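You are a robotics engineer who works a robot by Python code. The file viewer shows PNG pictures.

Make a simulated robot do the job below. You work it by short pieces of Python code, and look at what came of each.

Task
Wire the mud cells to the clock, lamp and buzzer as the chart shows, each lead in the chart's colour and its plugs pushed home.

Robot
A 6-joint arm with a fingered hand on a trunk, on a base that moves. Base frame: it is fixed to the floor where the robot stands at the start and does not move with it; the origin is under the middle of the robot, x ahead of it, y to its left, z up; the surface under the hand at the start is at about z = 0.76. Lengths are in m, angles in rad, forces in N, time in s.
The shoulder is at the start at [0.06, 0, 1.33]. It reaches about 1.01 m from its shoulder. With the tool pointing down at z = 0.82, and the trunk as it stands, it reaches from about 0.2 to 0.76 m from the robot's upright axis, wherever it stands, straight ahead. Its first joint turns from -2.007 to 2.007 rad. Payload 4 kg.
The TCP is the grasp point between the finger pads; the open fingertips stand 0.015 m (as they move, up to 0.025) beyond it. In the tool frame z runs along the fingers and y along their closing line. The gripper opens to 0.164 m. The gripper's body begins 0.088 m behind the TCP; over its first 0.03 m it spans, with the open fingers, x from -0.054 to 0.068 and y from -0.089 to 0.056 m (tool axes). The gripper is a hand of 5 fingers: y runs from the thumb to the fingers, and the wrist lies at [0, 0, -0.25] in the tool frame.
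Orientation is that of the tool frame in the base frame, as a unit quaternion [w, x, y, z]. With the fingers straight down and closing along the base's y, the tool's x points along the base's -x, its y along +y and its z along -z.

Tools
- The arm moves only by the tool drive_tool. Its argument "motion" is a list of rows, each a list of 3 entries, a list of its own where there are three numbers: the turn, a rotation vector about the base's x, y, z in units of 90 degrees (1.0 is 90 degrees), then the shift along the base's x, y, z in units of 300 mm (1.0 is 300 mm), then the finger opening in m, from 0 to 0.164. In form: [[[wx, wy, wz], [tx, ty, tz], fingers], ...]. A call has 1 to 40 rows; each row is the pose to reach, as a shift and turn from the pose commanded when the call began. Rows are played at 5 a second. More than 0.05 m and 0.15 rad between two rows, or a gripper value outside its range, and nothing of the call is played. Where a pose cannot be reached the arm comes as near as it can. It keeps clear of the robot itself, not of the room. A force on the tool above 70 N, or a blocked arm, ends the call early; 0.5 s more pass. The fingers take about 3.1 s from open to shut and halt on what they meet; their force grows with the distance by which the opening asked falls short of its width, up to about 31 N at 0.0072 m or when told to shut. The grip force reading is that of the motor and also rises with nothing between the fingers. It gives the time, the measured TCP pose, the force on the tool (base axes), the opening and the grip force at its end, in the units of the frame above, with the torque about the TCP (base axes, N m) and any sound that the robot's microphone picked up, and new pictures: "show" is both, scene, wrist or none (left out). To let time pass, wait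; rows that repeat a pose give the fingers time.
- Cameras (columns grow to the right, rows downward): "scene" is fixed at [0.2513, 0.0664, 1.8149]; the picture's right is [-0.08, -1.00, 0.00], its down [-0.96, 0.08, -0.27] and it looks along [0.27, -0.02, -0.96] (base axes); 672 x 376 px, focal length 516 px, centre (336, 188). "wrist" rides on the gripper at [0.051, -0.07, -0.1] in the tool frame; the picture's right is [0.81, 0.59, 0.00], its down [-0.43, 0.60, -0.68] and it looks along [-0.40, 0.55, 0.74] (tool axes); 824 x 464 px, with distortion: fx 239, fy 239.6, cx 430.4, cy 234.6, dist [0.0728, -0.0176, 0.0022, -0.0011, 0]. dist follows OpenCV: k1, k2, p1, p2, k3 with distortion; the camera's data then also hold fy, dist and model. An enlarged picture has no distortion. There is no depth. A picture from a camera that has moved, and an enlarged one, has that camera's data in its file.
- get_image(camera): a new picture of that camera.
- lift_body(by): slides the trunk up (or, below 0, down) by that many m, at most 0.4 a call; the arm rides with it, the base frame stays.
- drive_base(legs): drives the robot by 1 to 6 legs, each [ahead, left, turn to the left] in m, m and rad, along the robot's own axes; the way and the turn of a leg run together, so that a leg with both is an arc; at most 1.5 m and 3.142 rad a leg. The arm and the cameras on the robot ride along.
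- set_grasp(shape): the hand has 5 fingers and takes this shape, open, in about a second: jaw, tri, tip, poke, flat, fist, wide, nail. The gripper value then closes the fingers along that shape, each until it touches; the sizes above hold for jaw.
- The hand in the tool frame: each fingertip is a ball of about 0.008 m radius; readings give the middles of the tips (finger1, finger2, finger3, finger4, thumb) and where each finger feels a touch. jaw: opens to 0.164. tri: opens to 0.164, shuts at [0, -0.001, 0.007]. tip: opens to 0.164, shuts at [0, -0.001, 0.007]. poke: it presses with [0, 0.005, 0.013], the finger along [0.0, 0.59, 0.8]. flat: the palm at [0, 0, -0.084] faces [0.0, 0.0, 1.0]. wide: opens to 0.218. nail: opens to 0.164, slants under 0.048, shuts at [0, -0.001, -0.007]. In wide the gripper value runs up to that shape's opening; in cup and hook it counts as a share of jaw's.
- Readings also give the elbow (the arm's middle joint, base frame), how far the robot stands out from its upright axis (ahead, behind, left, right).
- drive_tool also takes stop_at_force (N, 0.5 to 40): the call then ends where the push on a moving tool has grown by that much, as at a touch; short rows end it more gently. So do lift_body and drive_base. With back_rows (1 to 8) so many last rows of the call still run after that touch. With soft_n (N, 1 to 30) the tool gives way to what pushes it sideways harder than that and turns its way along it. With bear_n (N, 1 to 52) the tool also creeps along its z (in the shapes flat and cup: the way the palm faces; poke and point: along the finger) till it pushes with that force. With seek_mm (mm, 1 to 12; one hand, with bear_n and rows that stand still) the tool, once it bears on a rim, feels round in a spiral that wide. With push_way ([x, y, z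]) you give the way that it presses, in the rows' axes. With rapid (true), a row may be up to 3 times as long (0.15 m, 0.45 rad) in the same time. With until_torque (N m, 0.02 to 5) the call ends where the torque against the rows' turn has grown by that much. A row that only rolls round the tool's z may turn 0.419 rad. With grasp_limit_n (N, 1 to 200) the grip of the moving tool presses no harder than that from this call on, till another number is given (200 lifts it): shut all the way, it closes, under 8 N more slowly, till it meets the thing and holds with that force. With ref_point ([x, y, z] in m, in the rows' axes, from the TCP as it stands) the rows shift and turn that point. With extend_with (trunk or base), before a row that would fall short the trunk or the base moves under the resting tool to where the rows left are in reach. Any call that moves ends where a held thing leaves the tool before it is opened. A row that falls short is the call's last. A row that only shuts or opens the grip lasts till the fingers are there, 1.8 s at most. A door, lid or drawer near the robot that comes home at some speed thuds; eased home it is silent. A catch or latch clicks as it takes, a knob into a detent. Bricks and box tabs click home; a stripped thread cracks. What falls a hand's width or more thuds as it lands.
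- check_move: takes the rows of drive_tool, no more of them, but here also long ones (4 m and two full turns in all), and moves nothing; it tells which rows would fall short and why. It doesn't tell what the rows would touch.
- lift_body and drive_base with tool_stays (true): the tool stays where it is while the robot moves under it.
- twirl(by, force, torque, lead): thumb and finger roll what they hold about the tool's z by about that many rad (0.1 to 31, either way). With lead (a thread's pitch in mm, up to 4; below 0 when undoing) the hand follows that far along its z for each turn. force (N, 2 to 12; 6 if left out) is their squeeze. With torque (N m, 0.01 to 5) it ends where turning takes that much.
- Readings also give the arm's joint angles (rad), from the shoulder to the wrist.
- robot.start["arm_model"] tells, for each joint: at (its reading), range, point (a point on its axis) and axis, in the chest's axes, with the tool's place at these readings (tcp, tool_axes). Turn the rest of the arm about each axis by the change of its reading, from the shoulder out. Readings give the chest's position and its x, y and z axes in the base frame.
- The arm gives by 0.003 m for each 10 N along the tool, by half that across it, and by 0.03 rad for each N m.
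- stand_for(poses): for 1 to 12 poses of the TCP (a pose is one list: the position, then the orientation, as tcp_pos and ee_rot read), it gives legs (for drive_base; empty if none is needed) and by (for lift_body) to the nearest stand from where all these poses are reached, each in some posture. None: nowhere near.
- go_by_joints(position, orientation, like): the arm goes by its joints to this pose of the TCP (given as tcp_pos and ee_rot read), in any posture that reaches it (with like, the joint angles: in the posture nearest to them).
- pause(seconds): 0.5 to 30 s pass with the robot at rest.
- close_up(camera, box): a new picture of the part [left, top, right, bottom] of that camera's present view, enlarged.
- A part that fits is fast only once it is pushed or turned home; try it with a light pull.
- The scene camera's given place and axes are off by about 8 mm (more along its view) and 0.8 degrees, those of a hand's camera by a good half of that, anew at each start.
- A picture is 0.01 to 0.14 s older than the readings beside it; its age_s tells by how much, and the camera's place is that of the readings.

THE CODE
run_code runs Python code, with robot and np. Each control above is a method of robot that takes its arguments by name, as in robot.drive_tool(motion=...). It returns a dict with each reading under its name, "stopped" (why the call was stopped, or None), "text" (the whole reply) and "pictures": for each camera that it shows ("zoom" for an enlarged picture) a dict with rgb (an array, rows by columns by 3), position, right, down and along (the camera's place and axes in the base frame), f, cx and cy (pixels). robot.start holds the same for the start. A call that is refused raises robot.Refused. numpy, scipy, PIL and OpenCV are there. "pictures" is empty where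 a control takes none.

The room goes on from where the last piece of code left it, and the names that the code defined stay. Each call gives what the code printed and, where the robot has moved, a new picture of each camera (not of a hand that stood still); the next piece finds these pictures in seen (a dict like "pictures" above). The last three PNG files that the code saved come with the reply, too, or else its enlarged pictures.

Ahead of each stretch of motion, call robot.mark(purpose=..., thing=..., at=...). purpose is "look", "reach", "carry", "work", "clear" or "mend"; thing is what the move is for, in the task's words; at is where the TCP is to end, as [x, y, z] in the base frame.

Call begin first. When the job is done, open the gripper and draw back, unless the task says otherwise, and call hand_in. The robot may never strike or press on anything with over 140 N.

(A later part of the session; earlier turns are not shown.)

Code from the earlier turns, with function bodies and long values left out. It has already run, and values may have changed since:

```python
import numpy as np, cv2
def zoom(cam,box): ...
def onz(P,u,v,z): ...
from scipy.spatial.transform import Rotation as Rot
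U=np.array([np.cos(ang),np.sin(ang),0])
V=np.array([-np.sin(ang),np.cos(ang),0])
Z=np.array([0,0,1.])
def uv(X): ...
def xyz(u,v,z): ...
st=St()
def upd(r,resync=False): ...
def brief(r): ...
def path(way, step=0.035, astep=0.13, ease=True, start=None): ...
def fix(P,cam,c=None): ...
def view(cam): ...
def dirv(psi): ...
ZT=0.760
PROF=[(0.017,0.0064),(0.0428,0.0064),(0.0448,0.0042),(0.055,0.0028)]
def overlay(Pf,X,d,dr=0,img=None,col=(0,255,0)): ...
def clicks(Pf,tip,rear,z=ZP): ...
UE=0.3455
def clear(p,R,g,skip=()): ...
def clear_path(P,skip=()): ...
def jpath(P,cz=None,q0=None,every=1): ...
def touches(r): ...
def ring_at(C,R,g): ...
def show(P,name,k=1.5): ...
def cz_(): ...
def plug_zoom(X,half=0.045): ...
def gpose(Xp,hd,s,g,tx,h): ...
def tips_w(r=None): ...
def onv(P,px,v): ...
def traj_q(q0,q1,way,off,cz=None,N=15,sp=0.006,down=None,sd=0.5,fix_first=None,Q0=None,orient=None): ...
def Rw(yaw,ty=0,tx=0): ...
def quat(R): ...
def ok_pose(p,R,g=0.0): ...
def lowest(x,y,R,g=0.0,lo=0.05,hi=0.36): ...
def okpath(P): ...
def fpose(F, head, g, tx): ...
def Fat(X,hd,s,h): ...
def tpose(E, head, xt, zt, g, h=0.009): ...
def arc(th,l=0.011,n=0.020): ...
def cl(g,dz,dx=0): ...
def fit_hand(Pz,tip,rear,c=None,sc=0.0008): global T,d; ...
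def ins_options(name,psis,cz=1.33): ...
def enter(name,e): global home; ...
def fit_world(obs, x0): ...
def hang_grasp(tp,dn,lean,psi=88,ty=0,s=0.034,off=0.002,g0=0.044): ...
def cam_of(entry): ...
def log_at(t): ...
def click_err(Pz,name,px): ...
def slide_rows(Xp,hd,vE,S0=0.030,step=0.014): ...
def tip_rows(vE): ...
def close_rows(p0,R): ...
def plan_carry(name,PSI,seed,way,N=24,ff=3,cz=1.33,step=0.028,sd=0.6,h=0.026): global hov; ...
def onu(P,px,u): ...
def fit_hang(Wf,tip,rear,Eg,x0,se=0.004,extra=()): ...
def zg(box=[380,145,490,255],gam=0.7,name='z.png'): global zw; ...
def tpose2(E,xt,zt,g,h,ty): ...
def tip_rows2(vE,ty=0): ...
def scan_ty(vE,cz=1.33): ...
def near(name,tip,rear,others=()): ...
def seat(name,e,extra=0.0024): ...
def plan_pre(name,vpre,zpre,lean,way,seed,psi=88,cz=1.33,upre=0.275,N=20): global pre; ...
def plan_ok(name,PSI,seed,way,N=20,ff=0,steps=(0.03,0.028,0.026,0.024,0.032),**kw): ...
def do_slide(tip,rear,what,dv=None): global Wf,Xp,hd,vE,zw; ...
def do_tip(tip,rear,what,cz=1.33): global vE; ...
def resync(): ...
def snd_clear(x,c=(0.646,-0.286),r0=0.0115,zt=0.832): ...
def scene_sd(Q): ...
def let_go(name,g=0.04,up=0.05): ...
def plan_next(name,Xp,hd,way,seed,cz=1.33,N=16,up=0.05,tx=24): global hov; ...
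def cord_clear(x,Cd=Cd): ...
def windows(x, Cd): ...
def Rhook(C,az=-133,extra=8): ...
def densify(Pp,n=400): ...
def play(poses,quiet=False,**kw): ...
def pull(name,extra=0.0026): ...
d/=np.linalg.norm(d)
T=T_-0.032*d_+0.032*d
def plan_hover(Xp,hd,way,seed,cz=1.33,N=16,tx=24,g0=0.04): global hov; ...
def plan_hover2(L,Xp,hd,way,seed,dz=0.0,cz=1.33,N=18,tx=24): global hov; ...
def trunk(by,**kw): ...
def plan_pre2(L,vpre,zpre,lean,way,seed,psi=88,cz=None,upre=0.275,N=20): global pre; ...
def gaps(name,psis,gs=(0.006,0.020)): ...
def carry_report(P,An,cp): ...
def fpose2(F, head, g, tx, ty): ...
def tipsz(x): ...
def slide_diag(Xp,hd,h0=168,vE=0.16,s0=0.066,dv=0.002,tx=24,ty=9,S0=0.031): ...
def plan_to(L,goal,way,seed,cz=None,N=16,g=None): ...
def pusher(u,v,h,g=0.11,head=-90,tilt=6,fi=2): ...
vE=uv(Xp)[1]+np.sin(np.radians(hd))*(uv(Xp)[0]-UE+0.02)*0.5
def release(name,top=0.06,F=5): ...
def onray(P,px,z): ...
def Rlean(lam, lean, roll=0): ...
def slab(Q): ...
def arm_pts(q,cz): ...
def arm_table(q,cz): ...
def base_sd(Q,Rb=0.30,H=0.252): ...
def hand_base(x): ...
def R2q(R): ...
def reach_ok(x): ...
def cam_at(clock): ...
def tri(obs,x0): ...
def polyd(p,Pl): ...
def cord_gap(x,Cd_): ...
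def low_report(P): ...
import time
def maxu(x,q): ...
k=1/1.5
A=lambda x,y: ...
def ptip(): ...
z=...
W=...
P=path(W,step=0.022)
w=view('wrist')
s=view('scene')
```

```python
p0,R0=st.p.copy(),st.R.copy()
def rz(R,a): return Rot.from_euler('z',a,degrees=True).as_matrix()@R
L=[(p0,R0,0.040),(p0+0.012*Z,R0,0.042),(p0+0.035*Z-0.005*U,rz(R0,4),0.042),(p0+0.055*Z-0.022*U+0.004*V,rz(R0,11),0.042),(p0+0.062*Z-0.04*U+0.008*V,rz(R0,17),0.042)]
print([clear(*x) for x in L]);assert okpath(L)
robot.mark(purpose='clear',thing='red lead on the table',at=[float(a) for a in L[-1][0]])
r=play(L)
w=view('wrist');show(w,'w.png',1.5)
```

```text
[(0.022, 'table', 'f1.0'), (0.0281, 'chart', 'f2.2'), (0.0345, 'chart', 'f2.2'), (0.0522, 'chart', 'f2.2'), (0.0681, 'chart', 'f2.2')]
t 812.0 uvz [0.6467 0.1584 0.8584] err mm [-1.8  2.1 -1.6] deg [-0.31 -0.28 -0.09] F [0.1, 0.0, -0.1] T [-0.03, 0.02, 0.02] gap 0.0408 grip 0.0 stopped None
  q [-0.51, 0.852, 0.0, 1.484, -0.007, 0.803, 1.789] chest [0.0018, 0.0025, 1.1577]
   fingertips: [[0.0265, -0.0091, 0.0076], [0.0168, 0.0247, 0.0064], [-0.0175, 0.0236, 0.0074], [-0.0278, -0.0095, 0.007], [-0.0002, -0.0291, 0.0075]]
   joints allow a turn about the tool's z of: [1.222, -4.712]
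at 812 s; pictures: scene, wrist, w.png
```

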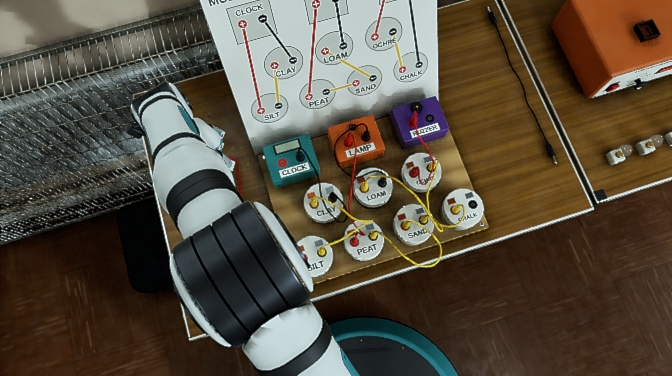

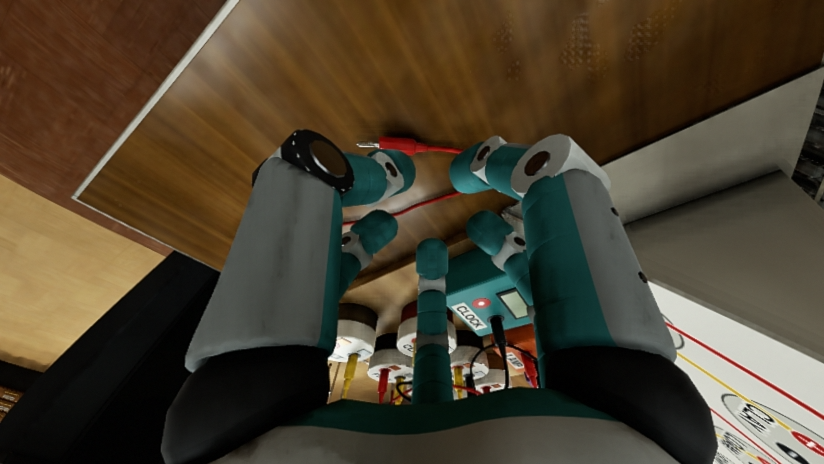

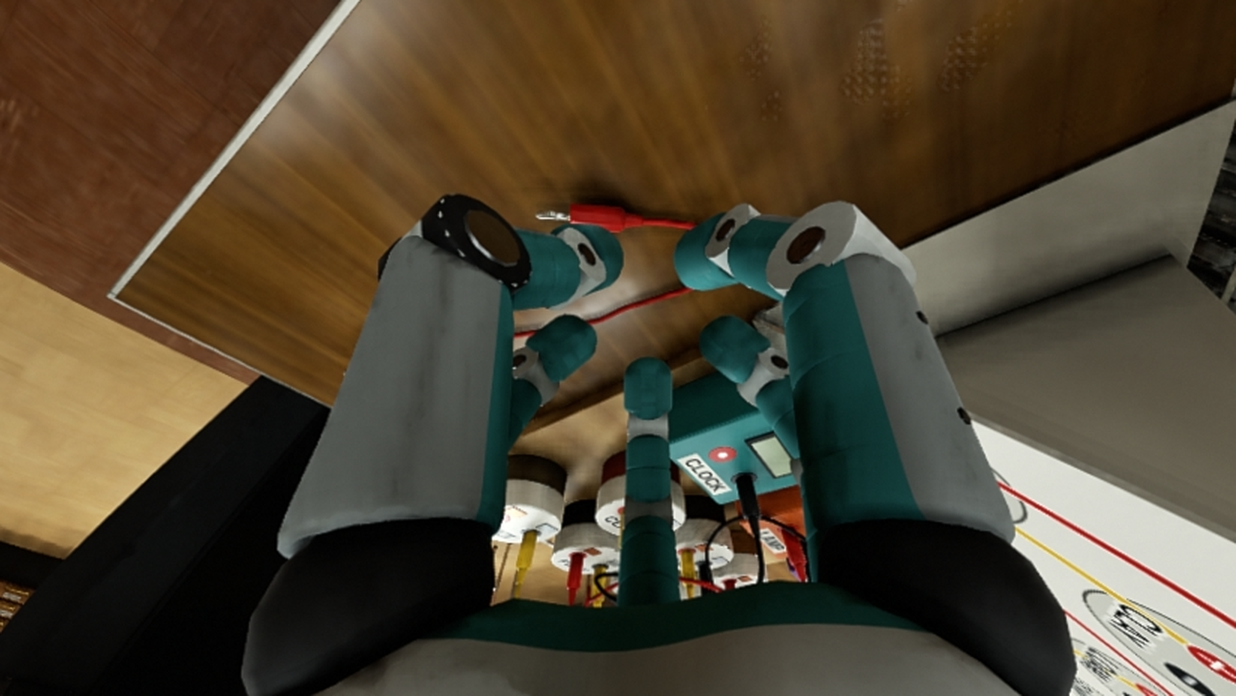

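```python
Wf=fix(w,'wrist')
for px in ((537,216),(640,221),(692,227),(690,290),(640,302),(590,322),(515,335)): print(px,uv(onz(Wf,px[0]*k,px[1]*k,ZT+0.003)).round(3))
zs=zoom('scene',[190,120,300,220]);show(zs,'s.png',1.5)
```

```text
(537, 216) [0.599 0.193 0.763]
(640, 221) [0.645 0.162 0.763]
(692, 227) [0.668 0.143 0.763]
(690, 290) [0.648 0.108 0.763]
(640, 302) [0.616 0.117 0.763]
(590, 322) [0.579 0.121 0.763]
(515, 335) [0.528 0.14  0.763]
at 813 s; pictures: s.png
```

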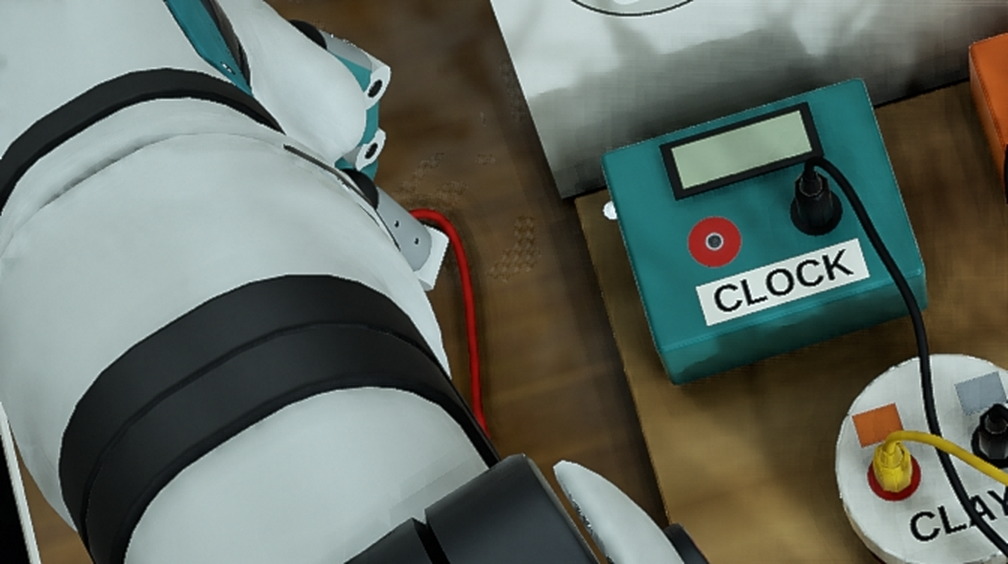

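```python
Xp=xyz(0.405,0.175,ZT+0.006);hd=170
P=plan_hover(Xp,hd,[xyz(0.56,0.166,0.865)],[-0.6,0.83,0,1.8,0.2,0.9,0.3],cz=cz_(),g0=0.042)
cp=clear_path(P);jpath(P,every=0)
robot.mark(purpose='reach',thing='red lead, its front plug',at=[float(a) for a in P[-1][0]])
r=play(P)
zw=zoom('wrist',[340,110,520,270]);Wf=fix(zw,'wrist');show(overlay(Wf,Xp,dirv(hd)),'o.png',1.5)
```

```text
hover q [-0.55  0.83  0.    1.8   0.25  0.9   0.3 ]
min clearance (0.0205, 'table', 'f2.0', 11) of 12 rows
max dq 0.16 max e 0.0000 min margin 0.42
t 815.3 uvz [0.4482 0.1679 0.8026] err mm [-1.1  0.5 -1.2] deg [-0.13 -0.16  0.31] F [0.7, 0.5, 0.0] T [0.0, 0.0, 0.01] gap 0.0326 grip 0.0 stopped None
  q [-0.55, 0.829, 0.0, 1.813, 0.25, 0.883, 0.297] chest [0.0017, 0.0025, 1.1577]
   fingertips: [[0.0225, -0.0074, 0.0074], [0.0143, 0.0204, 0.0075], [-0.015, 0.02, 0.007], [-0.0226, -0.0086, 0.0071], [-0.0002, -0.0251, 0.0072]]
   joints allow a turn about the tool's z of: [2.618, -3.316]
at 815 s; pictures: scene, wrist, o.png
```

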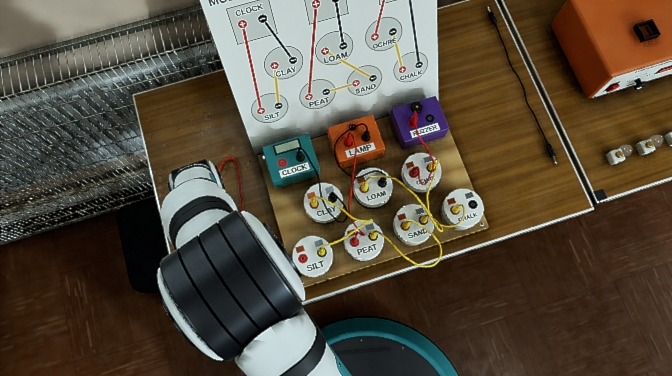

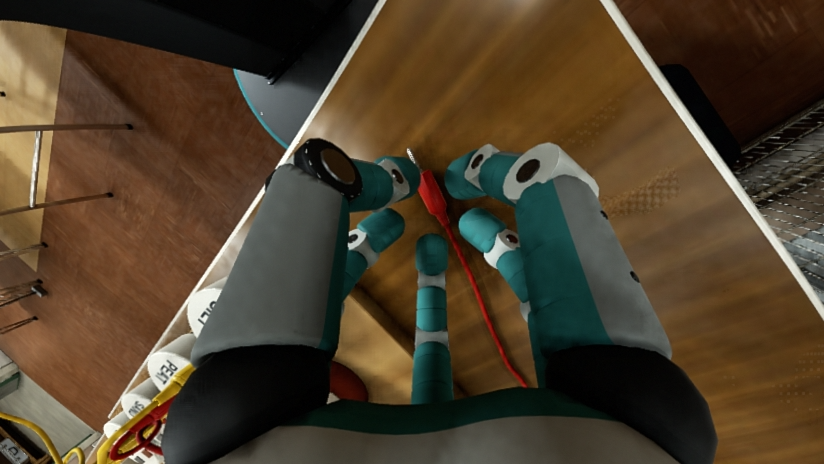

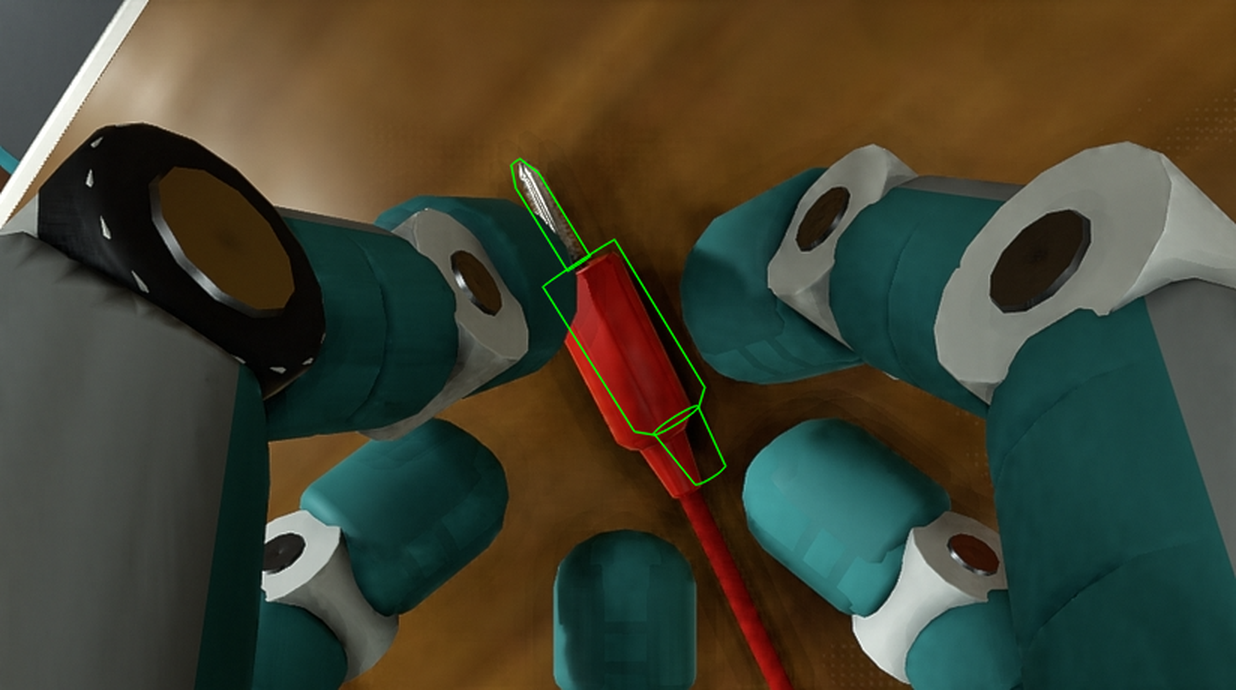

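```python
do_slide((520,163),(686,491),'red lead')
```

```text
tip [0.4055 0.1754 0.766 ] heading 164.5 len 0.0553
cmd - pic [ 1.6 -1.8  2. ]
max dq 0.04 max e 0.0001 min margin 0.54
(0.0005, 'table', 'f2.0')
t 818.2 uvz [0.4298 0.1691 0.7812] err mm [ 0.   0.7 -0. ] deg [-0.2  -0.07 -0.24] F [-1.4, 1.5, 2.7] T [-0.01, -0.03, 0.02] gap 0.0197 grip 0.0 stopped stopped in row 7: the held thing left the tool; the commanded pose is now the measured one
  q [-0.541, 0.857, 0.0, 1.855, 0.323, 0.824, 0.321] chest [0.0011, 0.003, 1.1584]
   fingertips: [[0.0172, -0.0052, 0.0057], [0.0111, 0.0142, 0.0066], [-0.0096, 0.0142, 0.0064], [-0.0165, -0.0048, 0.0061], [-0.0004, -0.0182, 0.0068]]
   touch: [-, [0.0059, 0.0168, 0.0161], [-0.0063, 0.0159, 0.0159], -, -]
   joints allow a turn about the tool's z of: [2.618, -3.316]
   stopped in row 7: the held thing left the tool; the commanded pose is now the measured one
   (resynced)
[[0.4276 0.1876 0.7782]
 [0.4425 0.177  0.7692]
 [0.437  0.157  0.7694]
 [0.4187 0.1551 0.7777]
 [0.4111 0.1739 0.7827]]
at 818 s; pictures: scene, wrist, o.png
```

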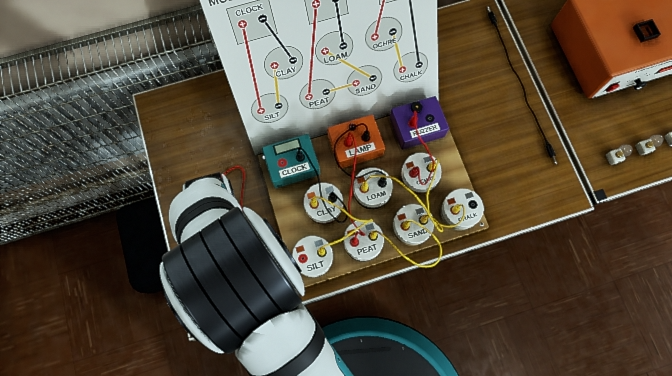

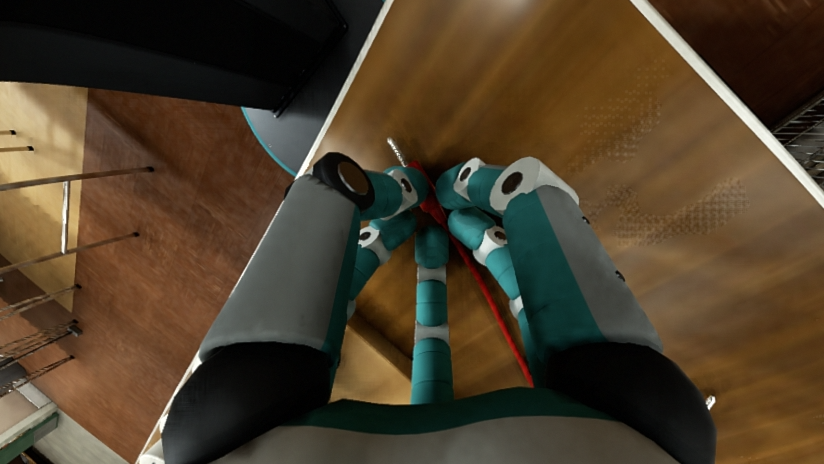

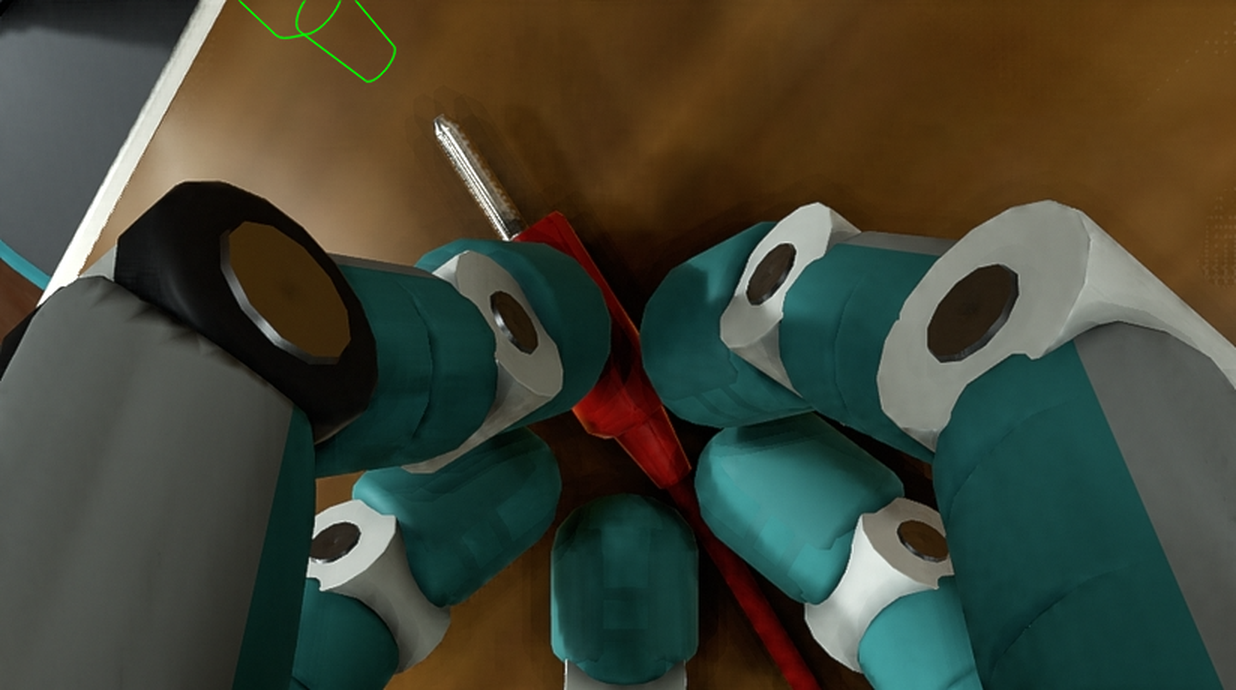

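```python
Xw,hw=clicks(Wf,(438*k,118*k),(676*k,480*k),z=ZT+0.006)
F1=xyz(UE+0.052-0.031,vE,ZT+0.0092);print(vE)
P=path([fpose(F1,180,0.020,25)],step=0.016);jpath(P,every=0);assert okpath(P)
r=play(P,stop_at_force=12);print(tips_w())
zw=zoom('wrist',[340,110,520,270]);Wf=fix(zw,'wrist');Xe=xyz(UE-0.030,vE,ZT+0.006);show(overlay(Wf,Xe,dirv(180)),'o.png',1.5)
```

```text
tip [0.3805 0.1827 0.766 ] heading 165.7 len 0.0562
0.18260796928257947
max dq 0.03 max e 0.0001 min margin 0.56
t 821.7 uvz [0.3552 0.1814 0.7812] err mm [-0.6 -1.4 -0. ] deg [-0.14 -0.11  0.23] F [-0.1, 1.0, 1.0] T [-0.02, -0.03, -0.01] gap 0.0206 grip 0.1 stopped None
  q [-0.677, 0.792, 0.0, 2.021, 0.274, 0.744, 0.209] chest [0.0008, 0.0033, 1.1583]
   fingertips: [[0.0172, -0.0052, 0.0057], [0.0105, 0.0158, 0.0059], [-0.0107, 0.0148, 0.0058], [-0.0165, -0.0048, 0.0061], [-0.0004, -0.0182, 0.0068]]
   touch: [-, [0.0059, 0.0156, 0.0134], [-0.0059, 0.0159, 0.0151], -, -]
   joints allow a turn about the tool's z of: [2.793, -3.142]
[[0.348  0.1986 0.7782]
 [0.367  0.1919 0.7692]
 [0.3662 0.1707 0.7697]
 [0.3483 0.1649 0.7777]
 [0.3358 0.1809 0.7827]]
at 822 s; pictures: scene, wrist, o.png
```

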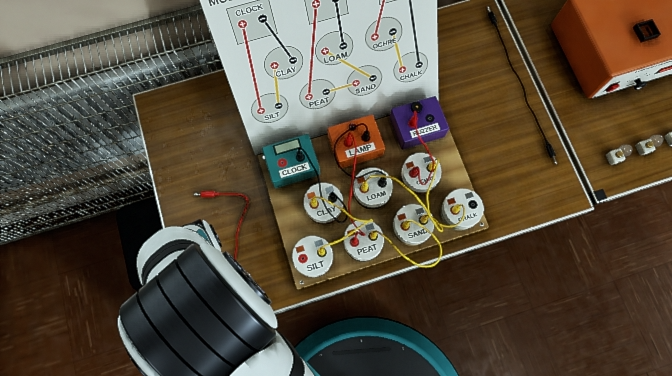

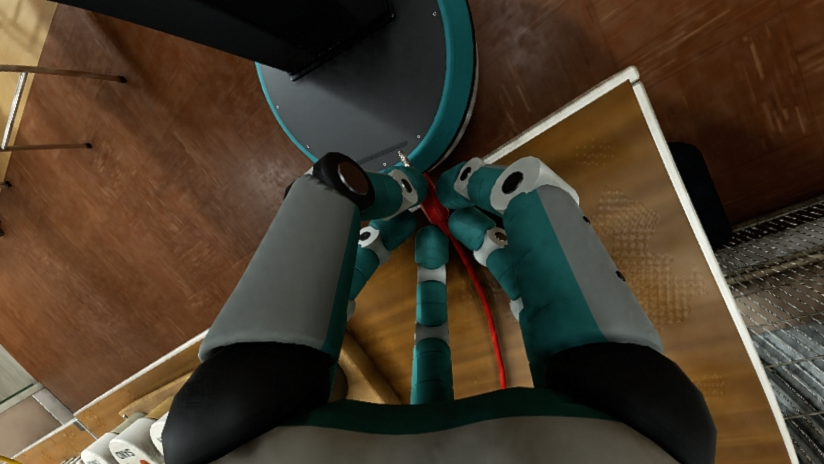

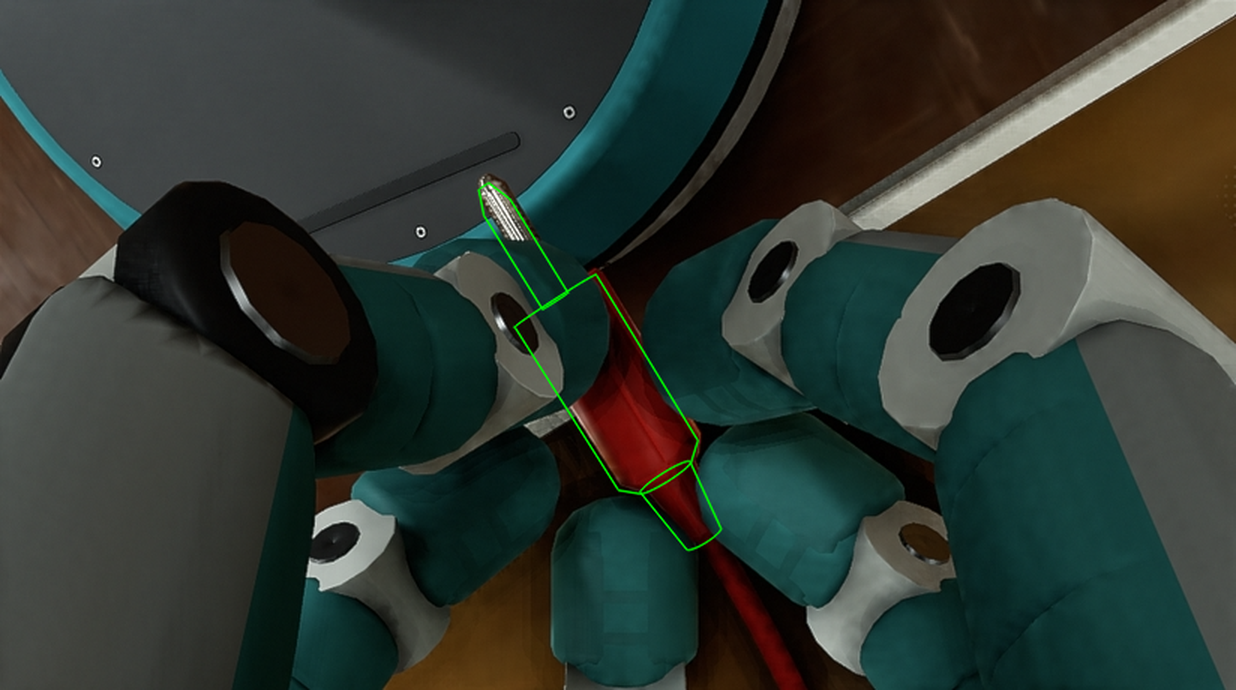

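```python
do_tip((486,176),(702,537),'red lead',cz=cz_())
```

```text
tip [0.3146 0.1836 0.766 ] heading 178.9 len 0.0556
cmd - pic [ 0.2 -0.4  0.5]
[(np.float64(0.153), np.float64(-0.0)), (np.float64(0.154), np.float64(-0.4)), (np.float64(0.158), np.float64(-0.8)), (np.float64(0.162), np.float64(-1.2))]
ty -0.0
t 824.0 uvz [0.3474 0.1833 0.7749] err mm [ 0.1  0.3 -0.9] deg [ 0.32 -0.42 -0.04] F [0.3, -0.6, 4.5] T [0.1, -0.05, 0.02] gap 0.0288 grip 0.1 stopped None
  q [-0.824, 0.637, 0.0, 2.339, 0.003, 0.159, 0.593] chest [0.0006, 0.0019, 1.1585]
   fingertips: [[0.0204, -0.0072, 0.0062], [0.0132, 0.0198, 0.0061], [-0.0126, 0.018, 0.007], [-0.0219, -0.0075, 0.0069], [-0.0002, -0.023, 0.0069]]
   touch: [-, [0.0157, 0.0165, 0.0153], -, -, [0.0006, -0.0179, 0.0122]]
   joints allow a turn about the tool's z of: [2.443, -3.665]
[[0.3403 0.2037 0.7687]
 [0.3673 0.1965 0.7689]
 [0.3654 0.1707 0.7679]
 [0.3399 0.1614 0.7679]
 [0.3244 0.1831 0.7679]]
at 824 s; pictures: scene, wrist, z.png
```

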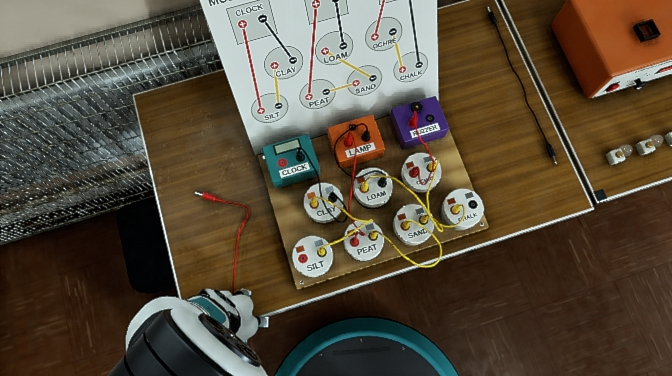

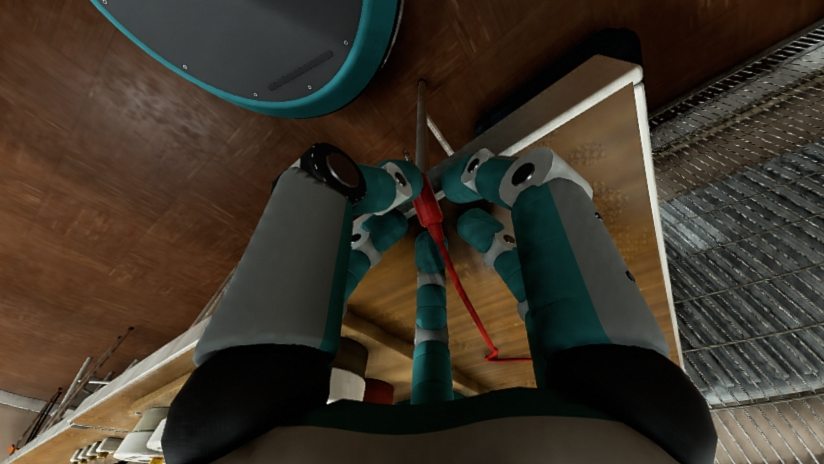

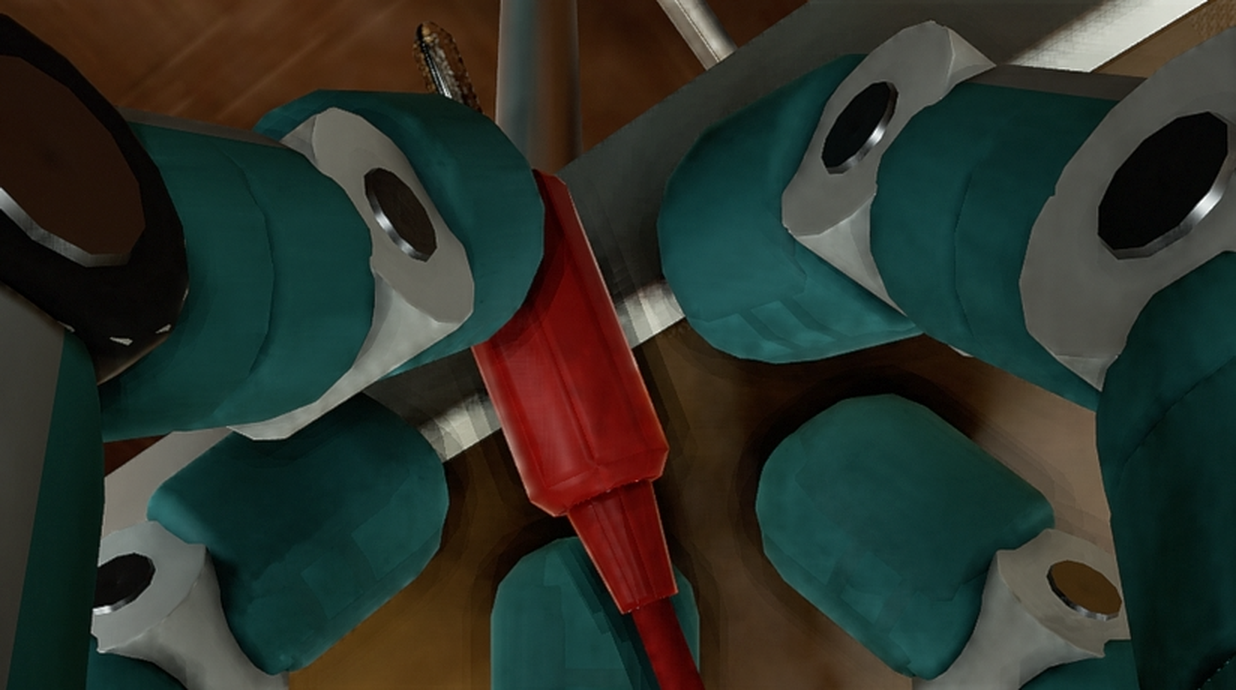

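```python
r=play(close_rows(st.p.copy(),st.R.copy()),grasp_limit_n=15);zg()
```

```text
t 825.3 uvz [0.3395 0.1823 0.7776] err mm [-1.5 -1.1 -1.2] deg [-0.04 -0.14 -0.04] F [-0.5, 0.6, 0.6] T [0.0, 0.02, 0.01] gap 0.0231 grip 10.7 stopped None
  q [-0.834, 0.628, 0.0, 2.353, 0.005, 0.161, 0.602] chest [0.0007, 0.002, 1.1585]
   fingertips: [[0.0107, -0.0038, 0.002], [0.007, 0.0081, 0.0019], [-0.0067, 0.0081, 0.0018], [-0.0114, -0.003, 0.0027], [-0.0002, -0.0127, 0.0035]]
   touch: [[0.0063, -0.0023, 0.0033], [0.0024, 0.0043, 0.0022], [-0.0025, 0.0037, 0.0017], [-0.0058, -0.0027, 0.0021], [0.0005, -0.0074, 0.0061]]
   joints allow a turn about the tool's z of: [2.443, -3.665]
at 826 s; pictures: scene, wrist, z.png
```

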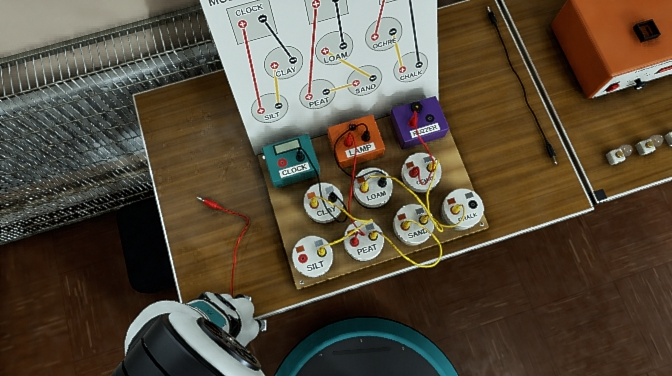

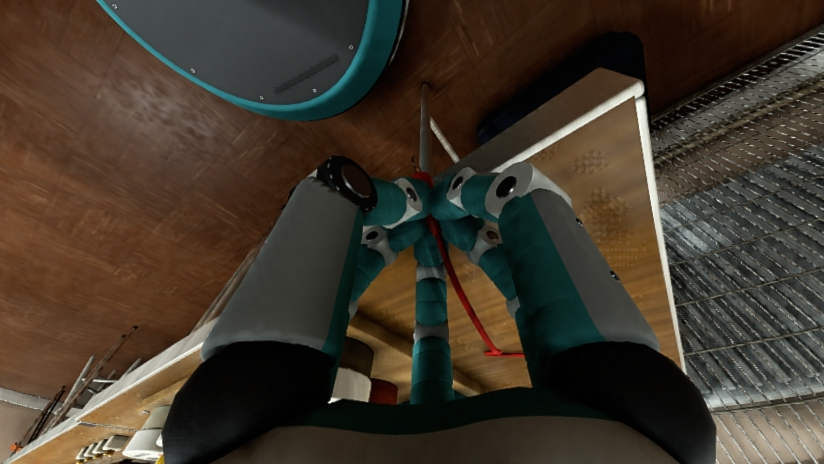

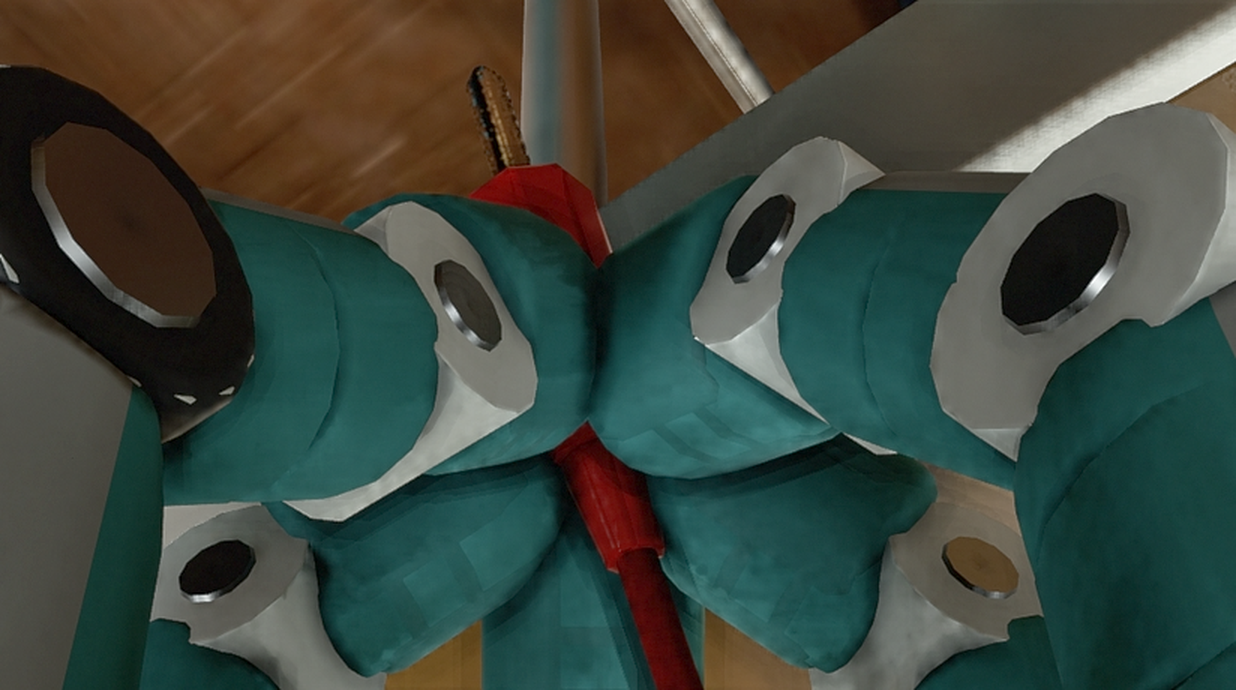

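```python
fit_hand(zw,A(481,68),A(636,558))
print(T,d)
gaps('SILT+',[-130,-110,-90,-80,-72,-62,-50,-30,0,30,60,90,110,130,150,180])
for cz in (1.33,1.45): 
    print(cz);ins_options('SILT+',[-90,-72,-62,-50,0,60,90,110],cz=cz)
```

```text
T [ 0.0015 -0.0209  0.0426] d [ 0.011 -0.459  0.888] tilt 27.3 sd [0.0003 0.0003 0.0007 0.0086 0.0148] cost 0.8
 s of fingers [0.0439, 0.0495, 0.0497, 0.0439, 0.0386] world dir [-0.46  0.01 -0.89]
[ 0.0015 -0.0209  0.0426] [ 0.0114 -0.4591  0.8883]
-130 [[(-9.2, 'plugSILT-', 'f1.1'), (9.2, 'SILT', 'f5.0')], [(-7.6, 'plugSILT-', 'f1.1'), (6.0, 'SILT', 'f5.0')]]
-110 [[(-5.2, 'plugSILT-', 'f1.1'), (9.2, 'SILT', 'f5.0')], [(-7.5, 'plugSILT-', 'f1.1'), (6.0, 'SILT', 'f5.0')]]
-90 [[(5.1, 'plugSILT-', 'f1.0'), (9.2, 'SILT', 'f5.0')], [(1.2, 'plugSILT-', 'f1.0'), (6.0, 'SILT', 'f5.0')]]
-80 [[(8.4, 'plugSILT-', 'f1.0'), (9.2, 'SILT', 'f5.0')], [(5.2, 'plugSILT-', 'f1.0'), (6.0, 'SILT', 'f5.0')]]
-72 [[(9.0, 'plugSILT-', 'f2.1'), (9.2, 'SILT', 'f5.0')], [(6.0, 'SILT', 'f5.0'), (6.9, 'plugSILT-', 'f2.1')]]
-62 [[(7.4, 'plugSILT-', 'f2.1'), (9.2, 'SILT', 'f5.0')], [(4.3, 'plugSILT-', 'f2.1'), (6.0, 'SILT', 'f5.0')]]
-50 [[(6.7, 'plugSILT-', 'f2.1'), (9.2, 'SILT', 'f5.0')], [(2.4, 'plugSILT-', 'f2.0'), (6.0, 'SILT', 'f5.0')]]
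-30 [[(8.6, 'plugSILT-', 'f2.1'), (9.2, 'SILT', 'f5.0')], [(4.1, 'plugSILT-', 'f2.0'), (6.0, 'SILT', 'f5.0')]]
0 [[(9.2, 'SILT', 'f5.0')], [(6.0, 'SILT', 'f5.0'), (8.7, 'plugSILT-', 'f2.0')]]
30 [[(8.6, 'plugSILT-', 'f3.0'), (9.2, 'SILT', 'f5.0')], [(3.4, 'plugSILT-', 'f3.0'), (6.0, 'SILT', 'f5.0')]]
60 [[(5.9, 'plugSILT-', 'f3.1'), (9.2, 'SILT', 'f5.0')], [(2.4, 'plugSILT-', 'f3.0'), (6.0, 'SILT', 'f5.0')]]
90 [[(4.0, 'plugSILT-', 'f4.0'), (9.2, 'SILT', 'f5.0')], [(0.1, 'plugSILT-', 'f4.0'), (6.0, 'SILT', 'f5.0')]]
110 [[(-5.9, 'plugSILT-', 'f4.1'), (9.2, 'SILT', 'f5.0')], [(-8.0, 'plugSILT-', 'f4.1'), (6.0, 'SILT', 'f5.0')]]
130 [[(-9.2, 'plugSILT-', 'f4.1'), (9.2, 'SILT', 'f5.0')], [(-6.5, 'plugSILT-', 'f4.1'), (6.0, 'SILT', 'f5.0')]]
150 [[(1.8, 'plugSILT-', 'f5.1'), (9.2, 'SILT', 'f5.0')], [(1.7, 'plugSILT-', 'f5.1'), (6.0, 'SILT', 'f5.0')]]
180 [[(-12.8, 'plugSILT-', 'f5.1'), (9.2, 'SILT', 'f5.0')], [(-12.3, 'plugSILT-', 'f5.1'), (6.0, 'SILT', 'f5.0')]]
1.33
-90 (0.0051, 'plugSILT-', 'f1.0') []
-72 (0.009, 'plugSILT-', 'f2.1') []
-62 (0.0074, 'plugSILT-', 'f2.1') []
-50 (0.0067, 'plugSILT-', 'f2.1') [[-0.48, 1.1, 0.0, 1.8, -0.29, 0.71, 2.96], [-0.48, 1.1, 0.0, 1.8, 2.85, -0.71, -0.18]]
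0 (0.0123, 'plugSILT-', 'f2.0') [[-0.64, 1.05, 0.0, 2.01, -1.0, 0.52, 2.96], [-0.64, 1.05, 0.0, 2.01, 2.14, -0.52, -0.18]]
60 (0.0059, 'plugSILT-', 'f3.1') [[-0.6, 1.03, 0.0, 2.3, 0.69, -0.61, 0.25]]
90 (0.004, 'plugSILT-', 'f4.0') [[-0.41, 1.05, 0.0, 2.37, 0.14, -0.75, 0.06]]
110 (-0.0059, 'plugSILT-', 'f4.1') [[-0.25, 1.05, 0.0, 2.37, -0.21, -0.74, -0.14]]
1.45
-90 (0.0051, 'plugSILT-', 'f1.0') []
-72 (0.009, 'plugSILT-', 'f2.1') []
-62 (0.0074, 'plugSILT-', 'f2.1') []
-50 (0.0067, 'plugSILT-', 'f2.1') [[-0.48, 1.42, 0.0, 1.53, -0.32, 0.65, 2.99], [-0.48, 1.42, 0.0, 1.53, 2.83, -0.65, -0.15], [-0.48, 1.42, 0.0, 1.53, -0.31, 0.65, 2.99]]
0 (0.0123, 'plugSILT-', 'f2.0') [[-0.64, 1.39, 0.0, 1.74, 2.03, -0.48, -0.05]]
60 (0.0059, 'plugSILT-', 'f3.1') [[-0.6, 1.4, 0.0, 2.02, 0.62, -0.67, 0.33]]
90 (0.004, 'plugSILT-', 'f4.0') [[-0.41, 1.42, 0.0, 2.08, 0.13, -0.82, 0.07], [-0.41, 1.42, 0.0, 2.08, 0.13, -0.83, 0.07]]
110 (-0.0059, 'plugSILT-', 'f4.1') [[-0.25, 1.41, 0.0, 2.07, -0.19, -0.81, -0.16]]
at 826 s; pictures: none, as the robot has not moved
```

```python
z0=zw;zg()
import cv2
a=cv2.cvtColor(z0['rgb'],cv2.COLOR_RGB2GRAY).astype(np.float32);b=cv2.cvtColor(zw['rgb'],cv2.COLOR_RGB2GRAY).astype(np.float32)
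def track(a,b,box,m=14):
    x0,y0,x1,y1=box;res=cv2.matchTemplate(b[y0-m:y1+m,x0-m:x1+m],a[y0:y1,x0:x1],cv2.TM_CCOEFF_NORMED);_,v,_,l=cv2.minMaxLoc(res);return l[0]-m,l[1]-m,round(v,2)
print(track(a,b,(305,35,345,85)),track(a,b,(385,320,450,390)),track(a,b,(320,100,400,150)))
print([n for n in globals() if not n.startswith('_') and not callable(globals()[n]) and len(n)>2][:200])
```

```text
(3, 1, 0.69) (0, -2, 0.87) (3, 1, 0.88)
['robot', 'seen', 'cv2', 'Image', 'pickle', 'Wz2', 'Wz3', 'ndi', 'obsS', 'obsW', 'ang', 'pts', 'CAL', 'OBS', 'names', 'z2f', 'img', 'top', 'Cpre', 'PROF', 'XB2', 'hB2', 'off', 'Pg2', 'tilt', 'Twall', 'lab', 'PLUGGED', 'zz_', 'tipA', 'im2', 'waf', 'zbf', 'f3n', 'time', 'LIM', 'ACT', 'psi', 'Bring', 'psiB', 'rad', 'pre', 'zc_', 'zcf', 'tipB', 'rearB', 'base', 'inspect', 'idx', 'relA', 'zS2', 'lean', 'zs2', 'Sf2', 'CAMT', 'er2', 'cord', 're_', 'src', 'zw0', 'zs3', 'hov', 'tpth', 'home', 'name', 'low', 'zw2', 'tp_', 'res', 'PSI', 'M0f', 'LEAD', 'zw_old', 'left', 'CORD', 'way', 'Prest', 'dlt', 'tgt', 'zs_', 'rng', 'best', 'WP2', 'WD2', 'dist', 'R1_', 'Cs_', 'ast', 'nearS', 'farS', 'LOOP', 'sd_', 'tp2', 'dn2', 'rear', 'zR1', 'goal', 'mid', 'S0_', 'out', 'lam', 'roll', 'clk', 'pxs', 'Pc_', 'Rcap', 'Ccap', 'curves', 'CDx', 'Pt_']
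at 826 s; pictures: z.png
```

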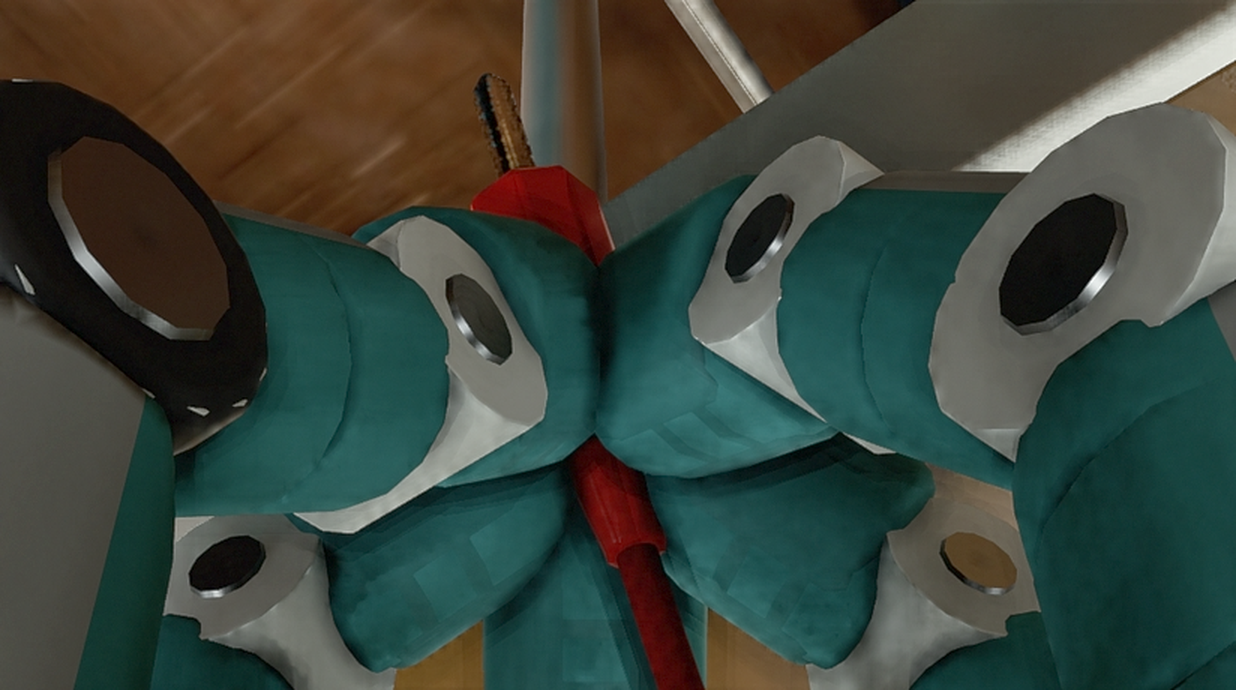

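```python
z0=zw;r=robot.pause(seconds=1.5);upd(r);brief(r);zg()
a=cv2.cvtColor(z0['rgb'],cv2.COLOR_RGB2GRAY).astype(np.float32);b=cv2.cvtColor(zw['rgb'],cv2.COLOR_RGB2GRAY).astype(np.float32)
print(track(a,b,(305,35,345,85)),track(a,b,(385,320,450,390)),track(a,b,(320,100,400,150)))
```

```text
t 827.3 uvz [0.3396 0.1823 0.7776] err mm [-1.4 -1.  -1.2] deg [-0.04 -0.14  0.03] F [-0.2, -0.2, -0.3] T [0.01, 0.0, 0.02] gap 0.0188 grip 14.8 stopped None
  q [-0.834, 0.628, 0.0, 2.353, 0.005, 0.161, 0.602] chest [0.0008, 0.0021, 1.1585]
   mean force: [0.07, -0.1, -0.09]
   fingertips: [[0.0102, -0.0041, 0.003], [0.007, 0.0081, 0.0019], [-0.0059, 0.0069, 0.0035], [-0.0085, -0.003, 0.002], [-0.0003, -0.0107, 0.0034]]
   touch: [[0.0056, -0.0036, 0.0063], [0.0029, 0.0039, 0.004], [-0.0036, 0.004, 0.0042], [-0.0059, -0.0024, 0.0039], [0.0002, -0.0065, 0.0051]]
(3, 1, 0.81) (0, -1, 0.88) (2, -1, 0.88)
at 827 s; pictures: scene, wrist, z.png
```

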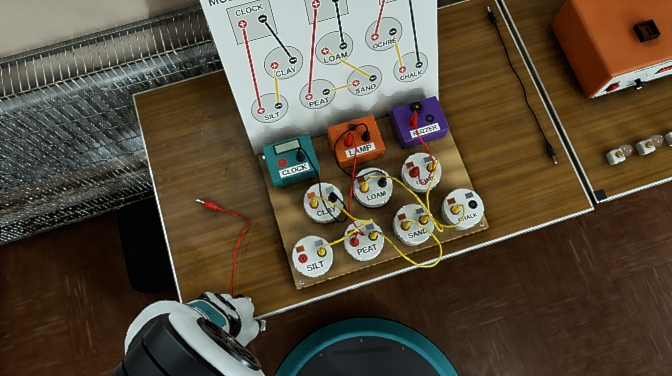

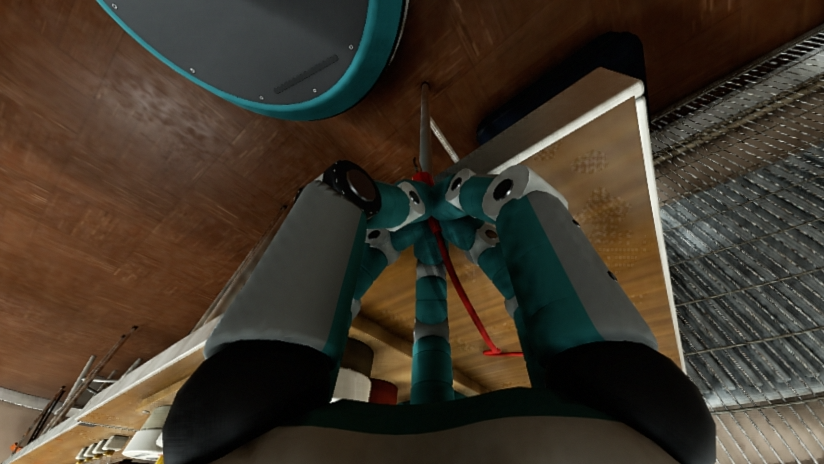

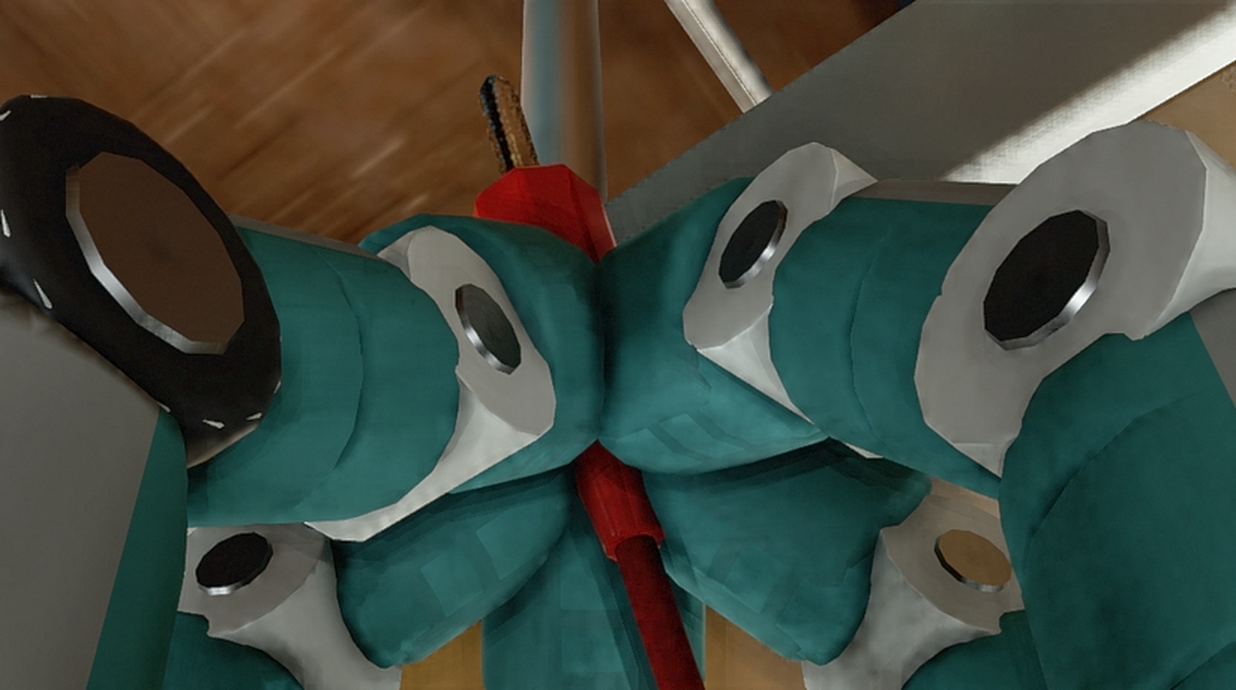

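```python
fit_hand(zw,A(494,79),A(637,546))
for c,f in zip(touches(st.last),st.last['fingertips']):
    c=np.array(c);f=np.array(f);s_=(T-c)@d;n=(c-f)/np.linalg.norm(c-f);print('s %.4f rad %.4f  normal along pin %.2f'%(s_,np.linalg.norm(c-(T-s_*d)),n@d))
print(PROF)
```

```text
T [ 0.0011 -0.0185  0.0451] d [-0.001 -0.41   0.912] tilt 24.2 sd [0.0003 0.0003 0.0007 0.0082 0.0132] cost 1.7
 s of fingers [0.0443, 0.0503, 0.0483, 0.0456, 0.0412] world dir [-0.41 -0.   -0.91]
s 0.0415 rad 0.0051  normal along pin 0.49
s 0.0466 rad 0.0040  normal along pin 0.58
s 0.0465 rad 0.0060  normal along pin 0.48
s 0.0441 rad 0.0074  normal along pin 0.45
s 0.0414 rad 0.0056  normal along pin -0.04
[(0.017, 0.0064), (0.0428, 0.0064), (0.0448, 0.0042), (0.055, 0.0028)]
at 827 s; pictures: none, as the robot has not moved
```

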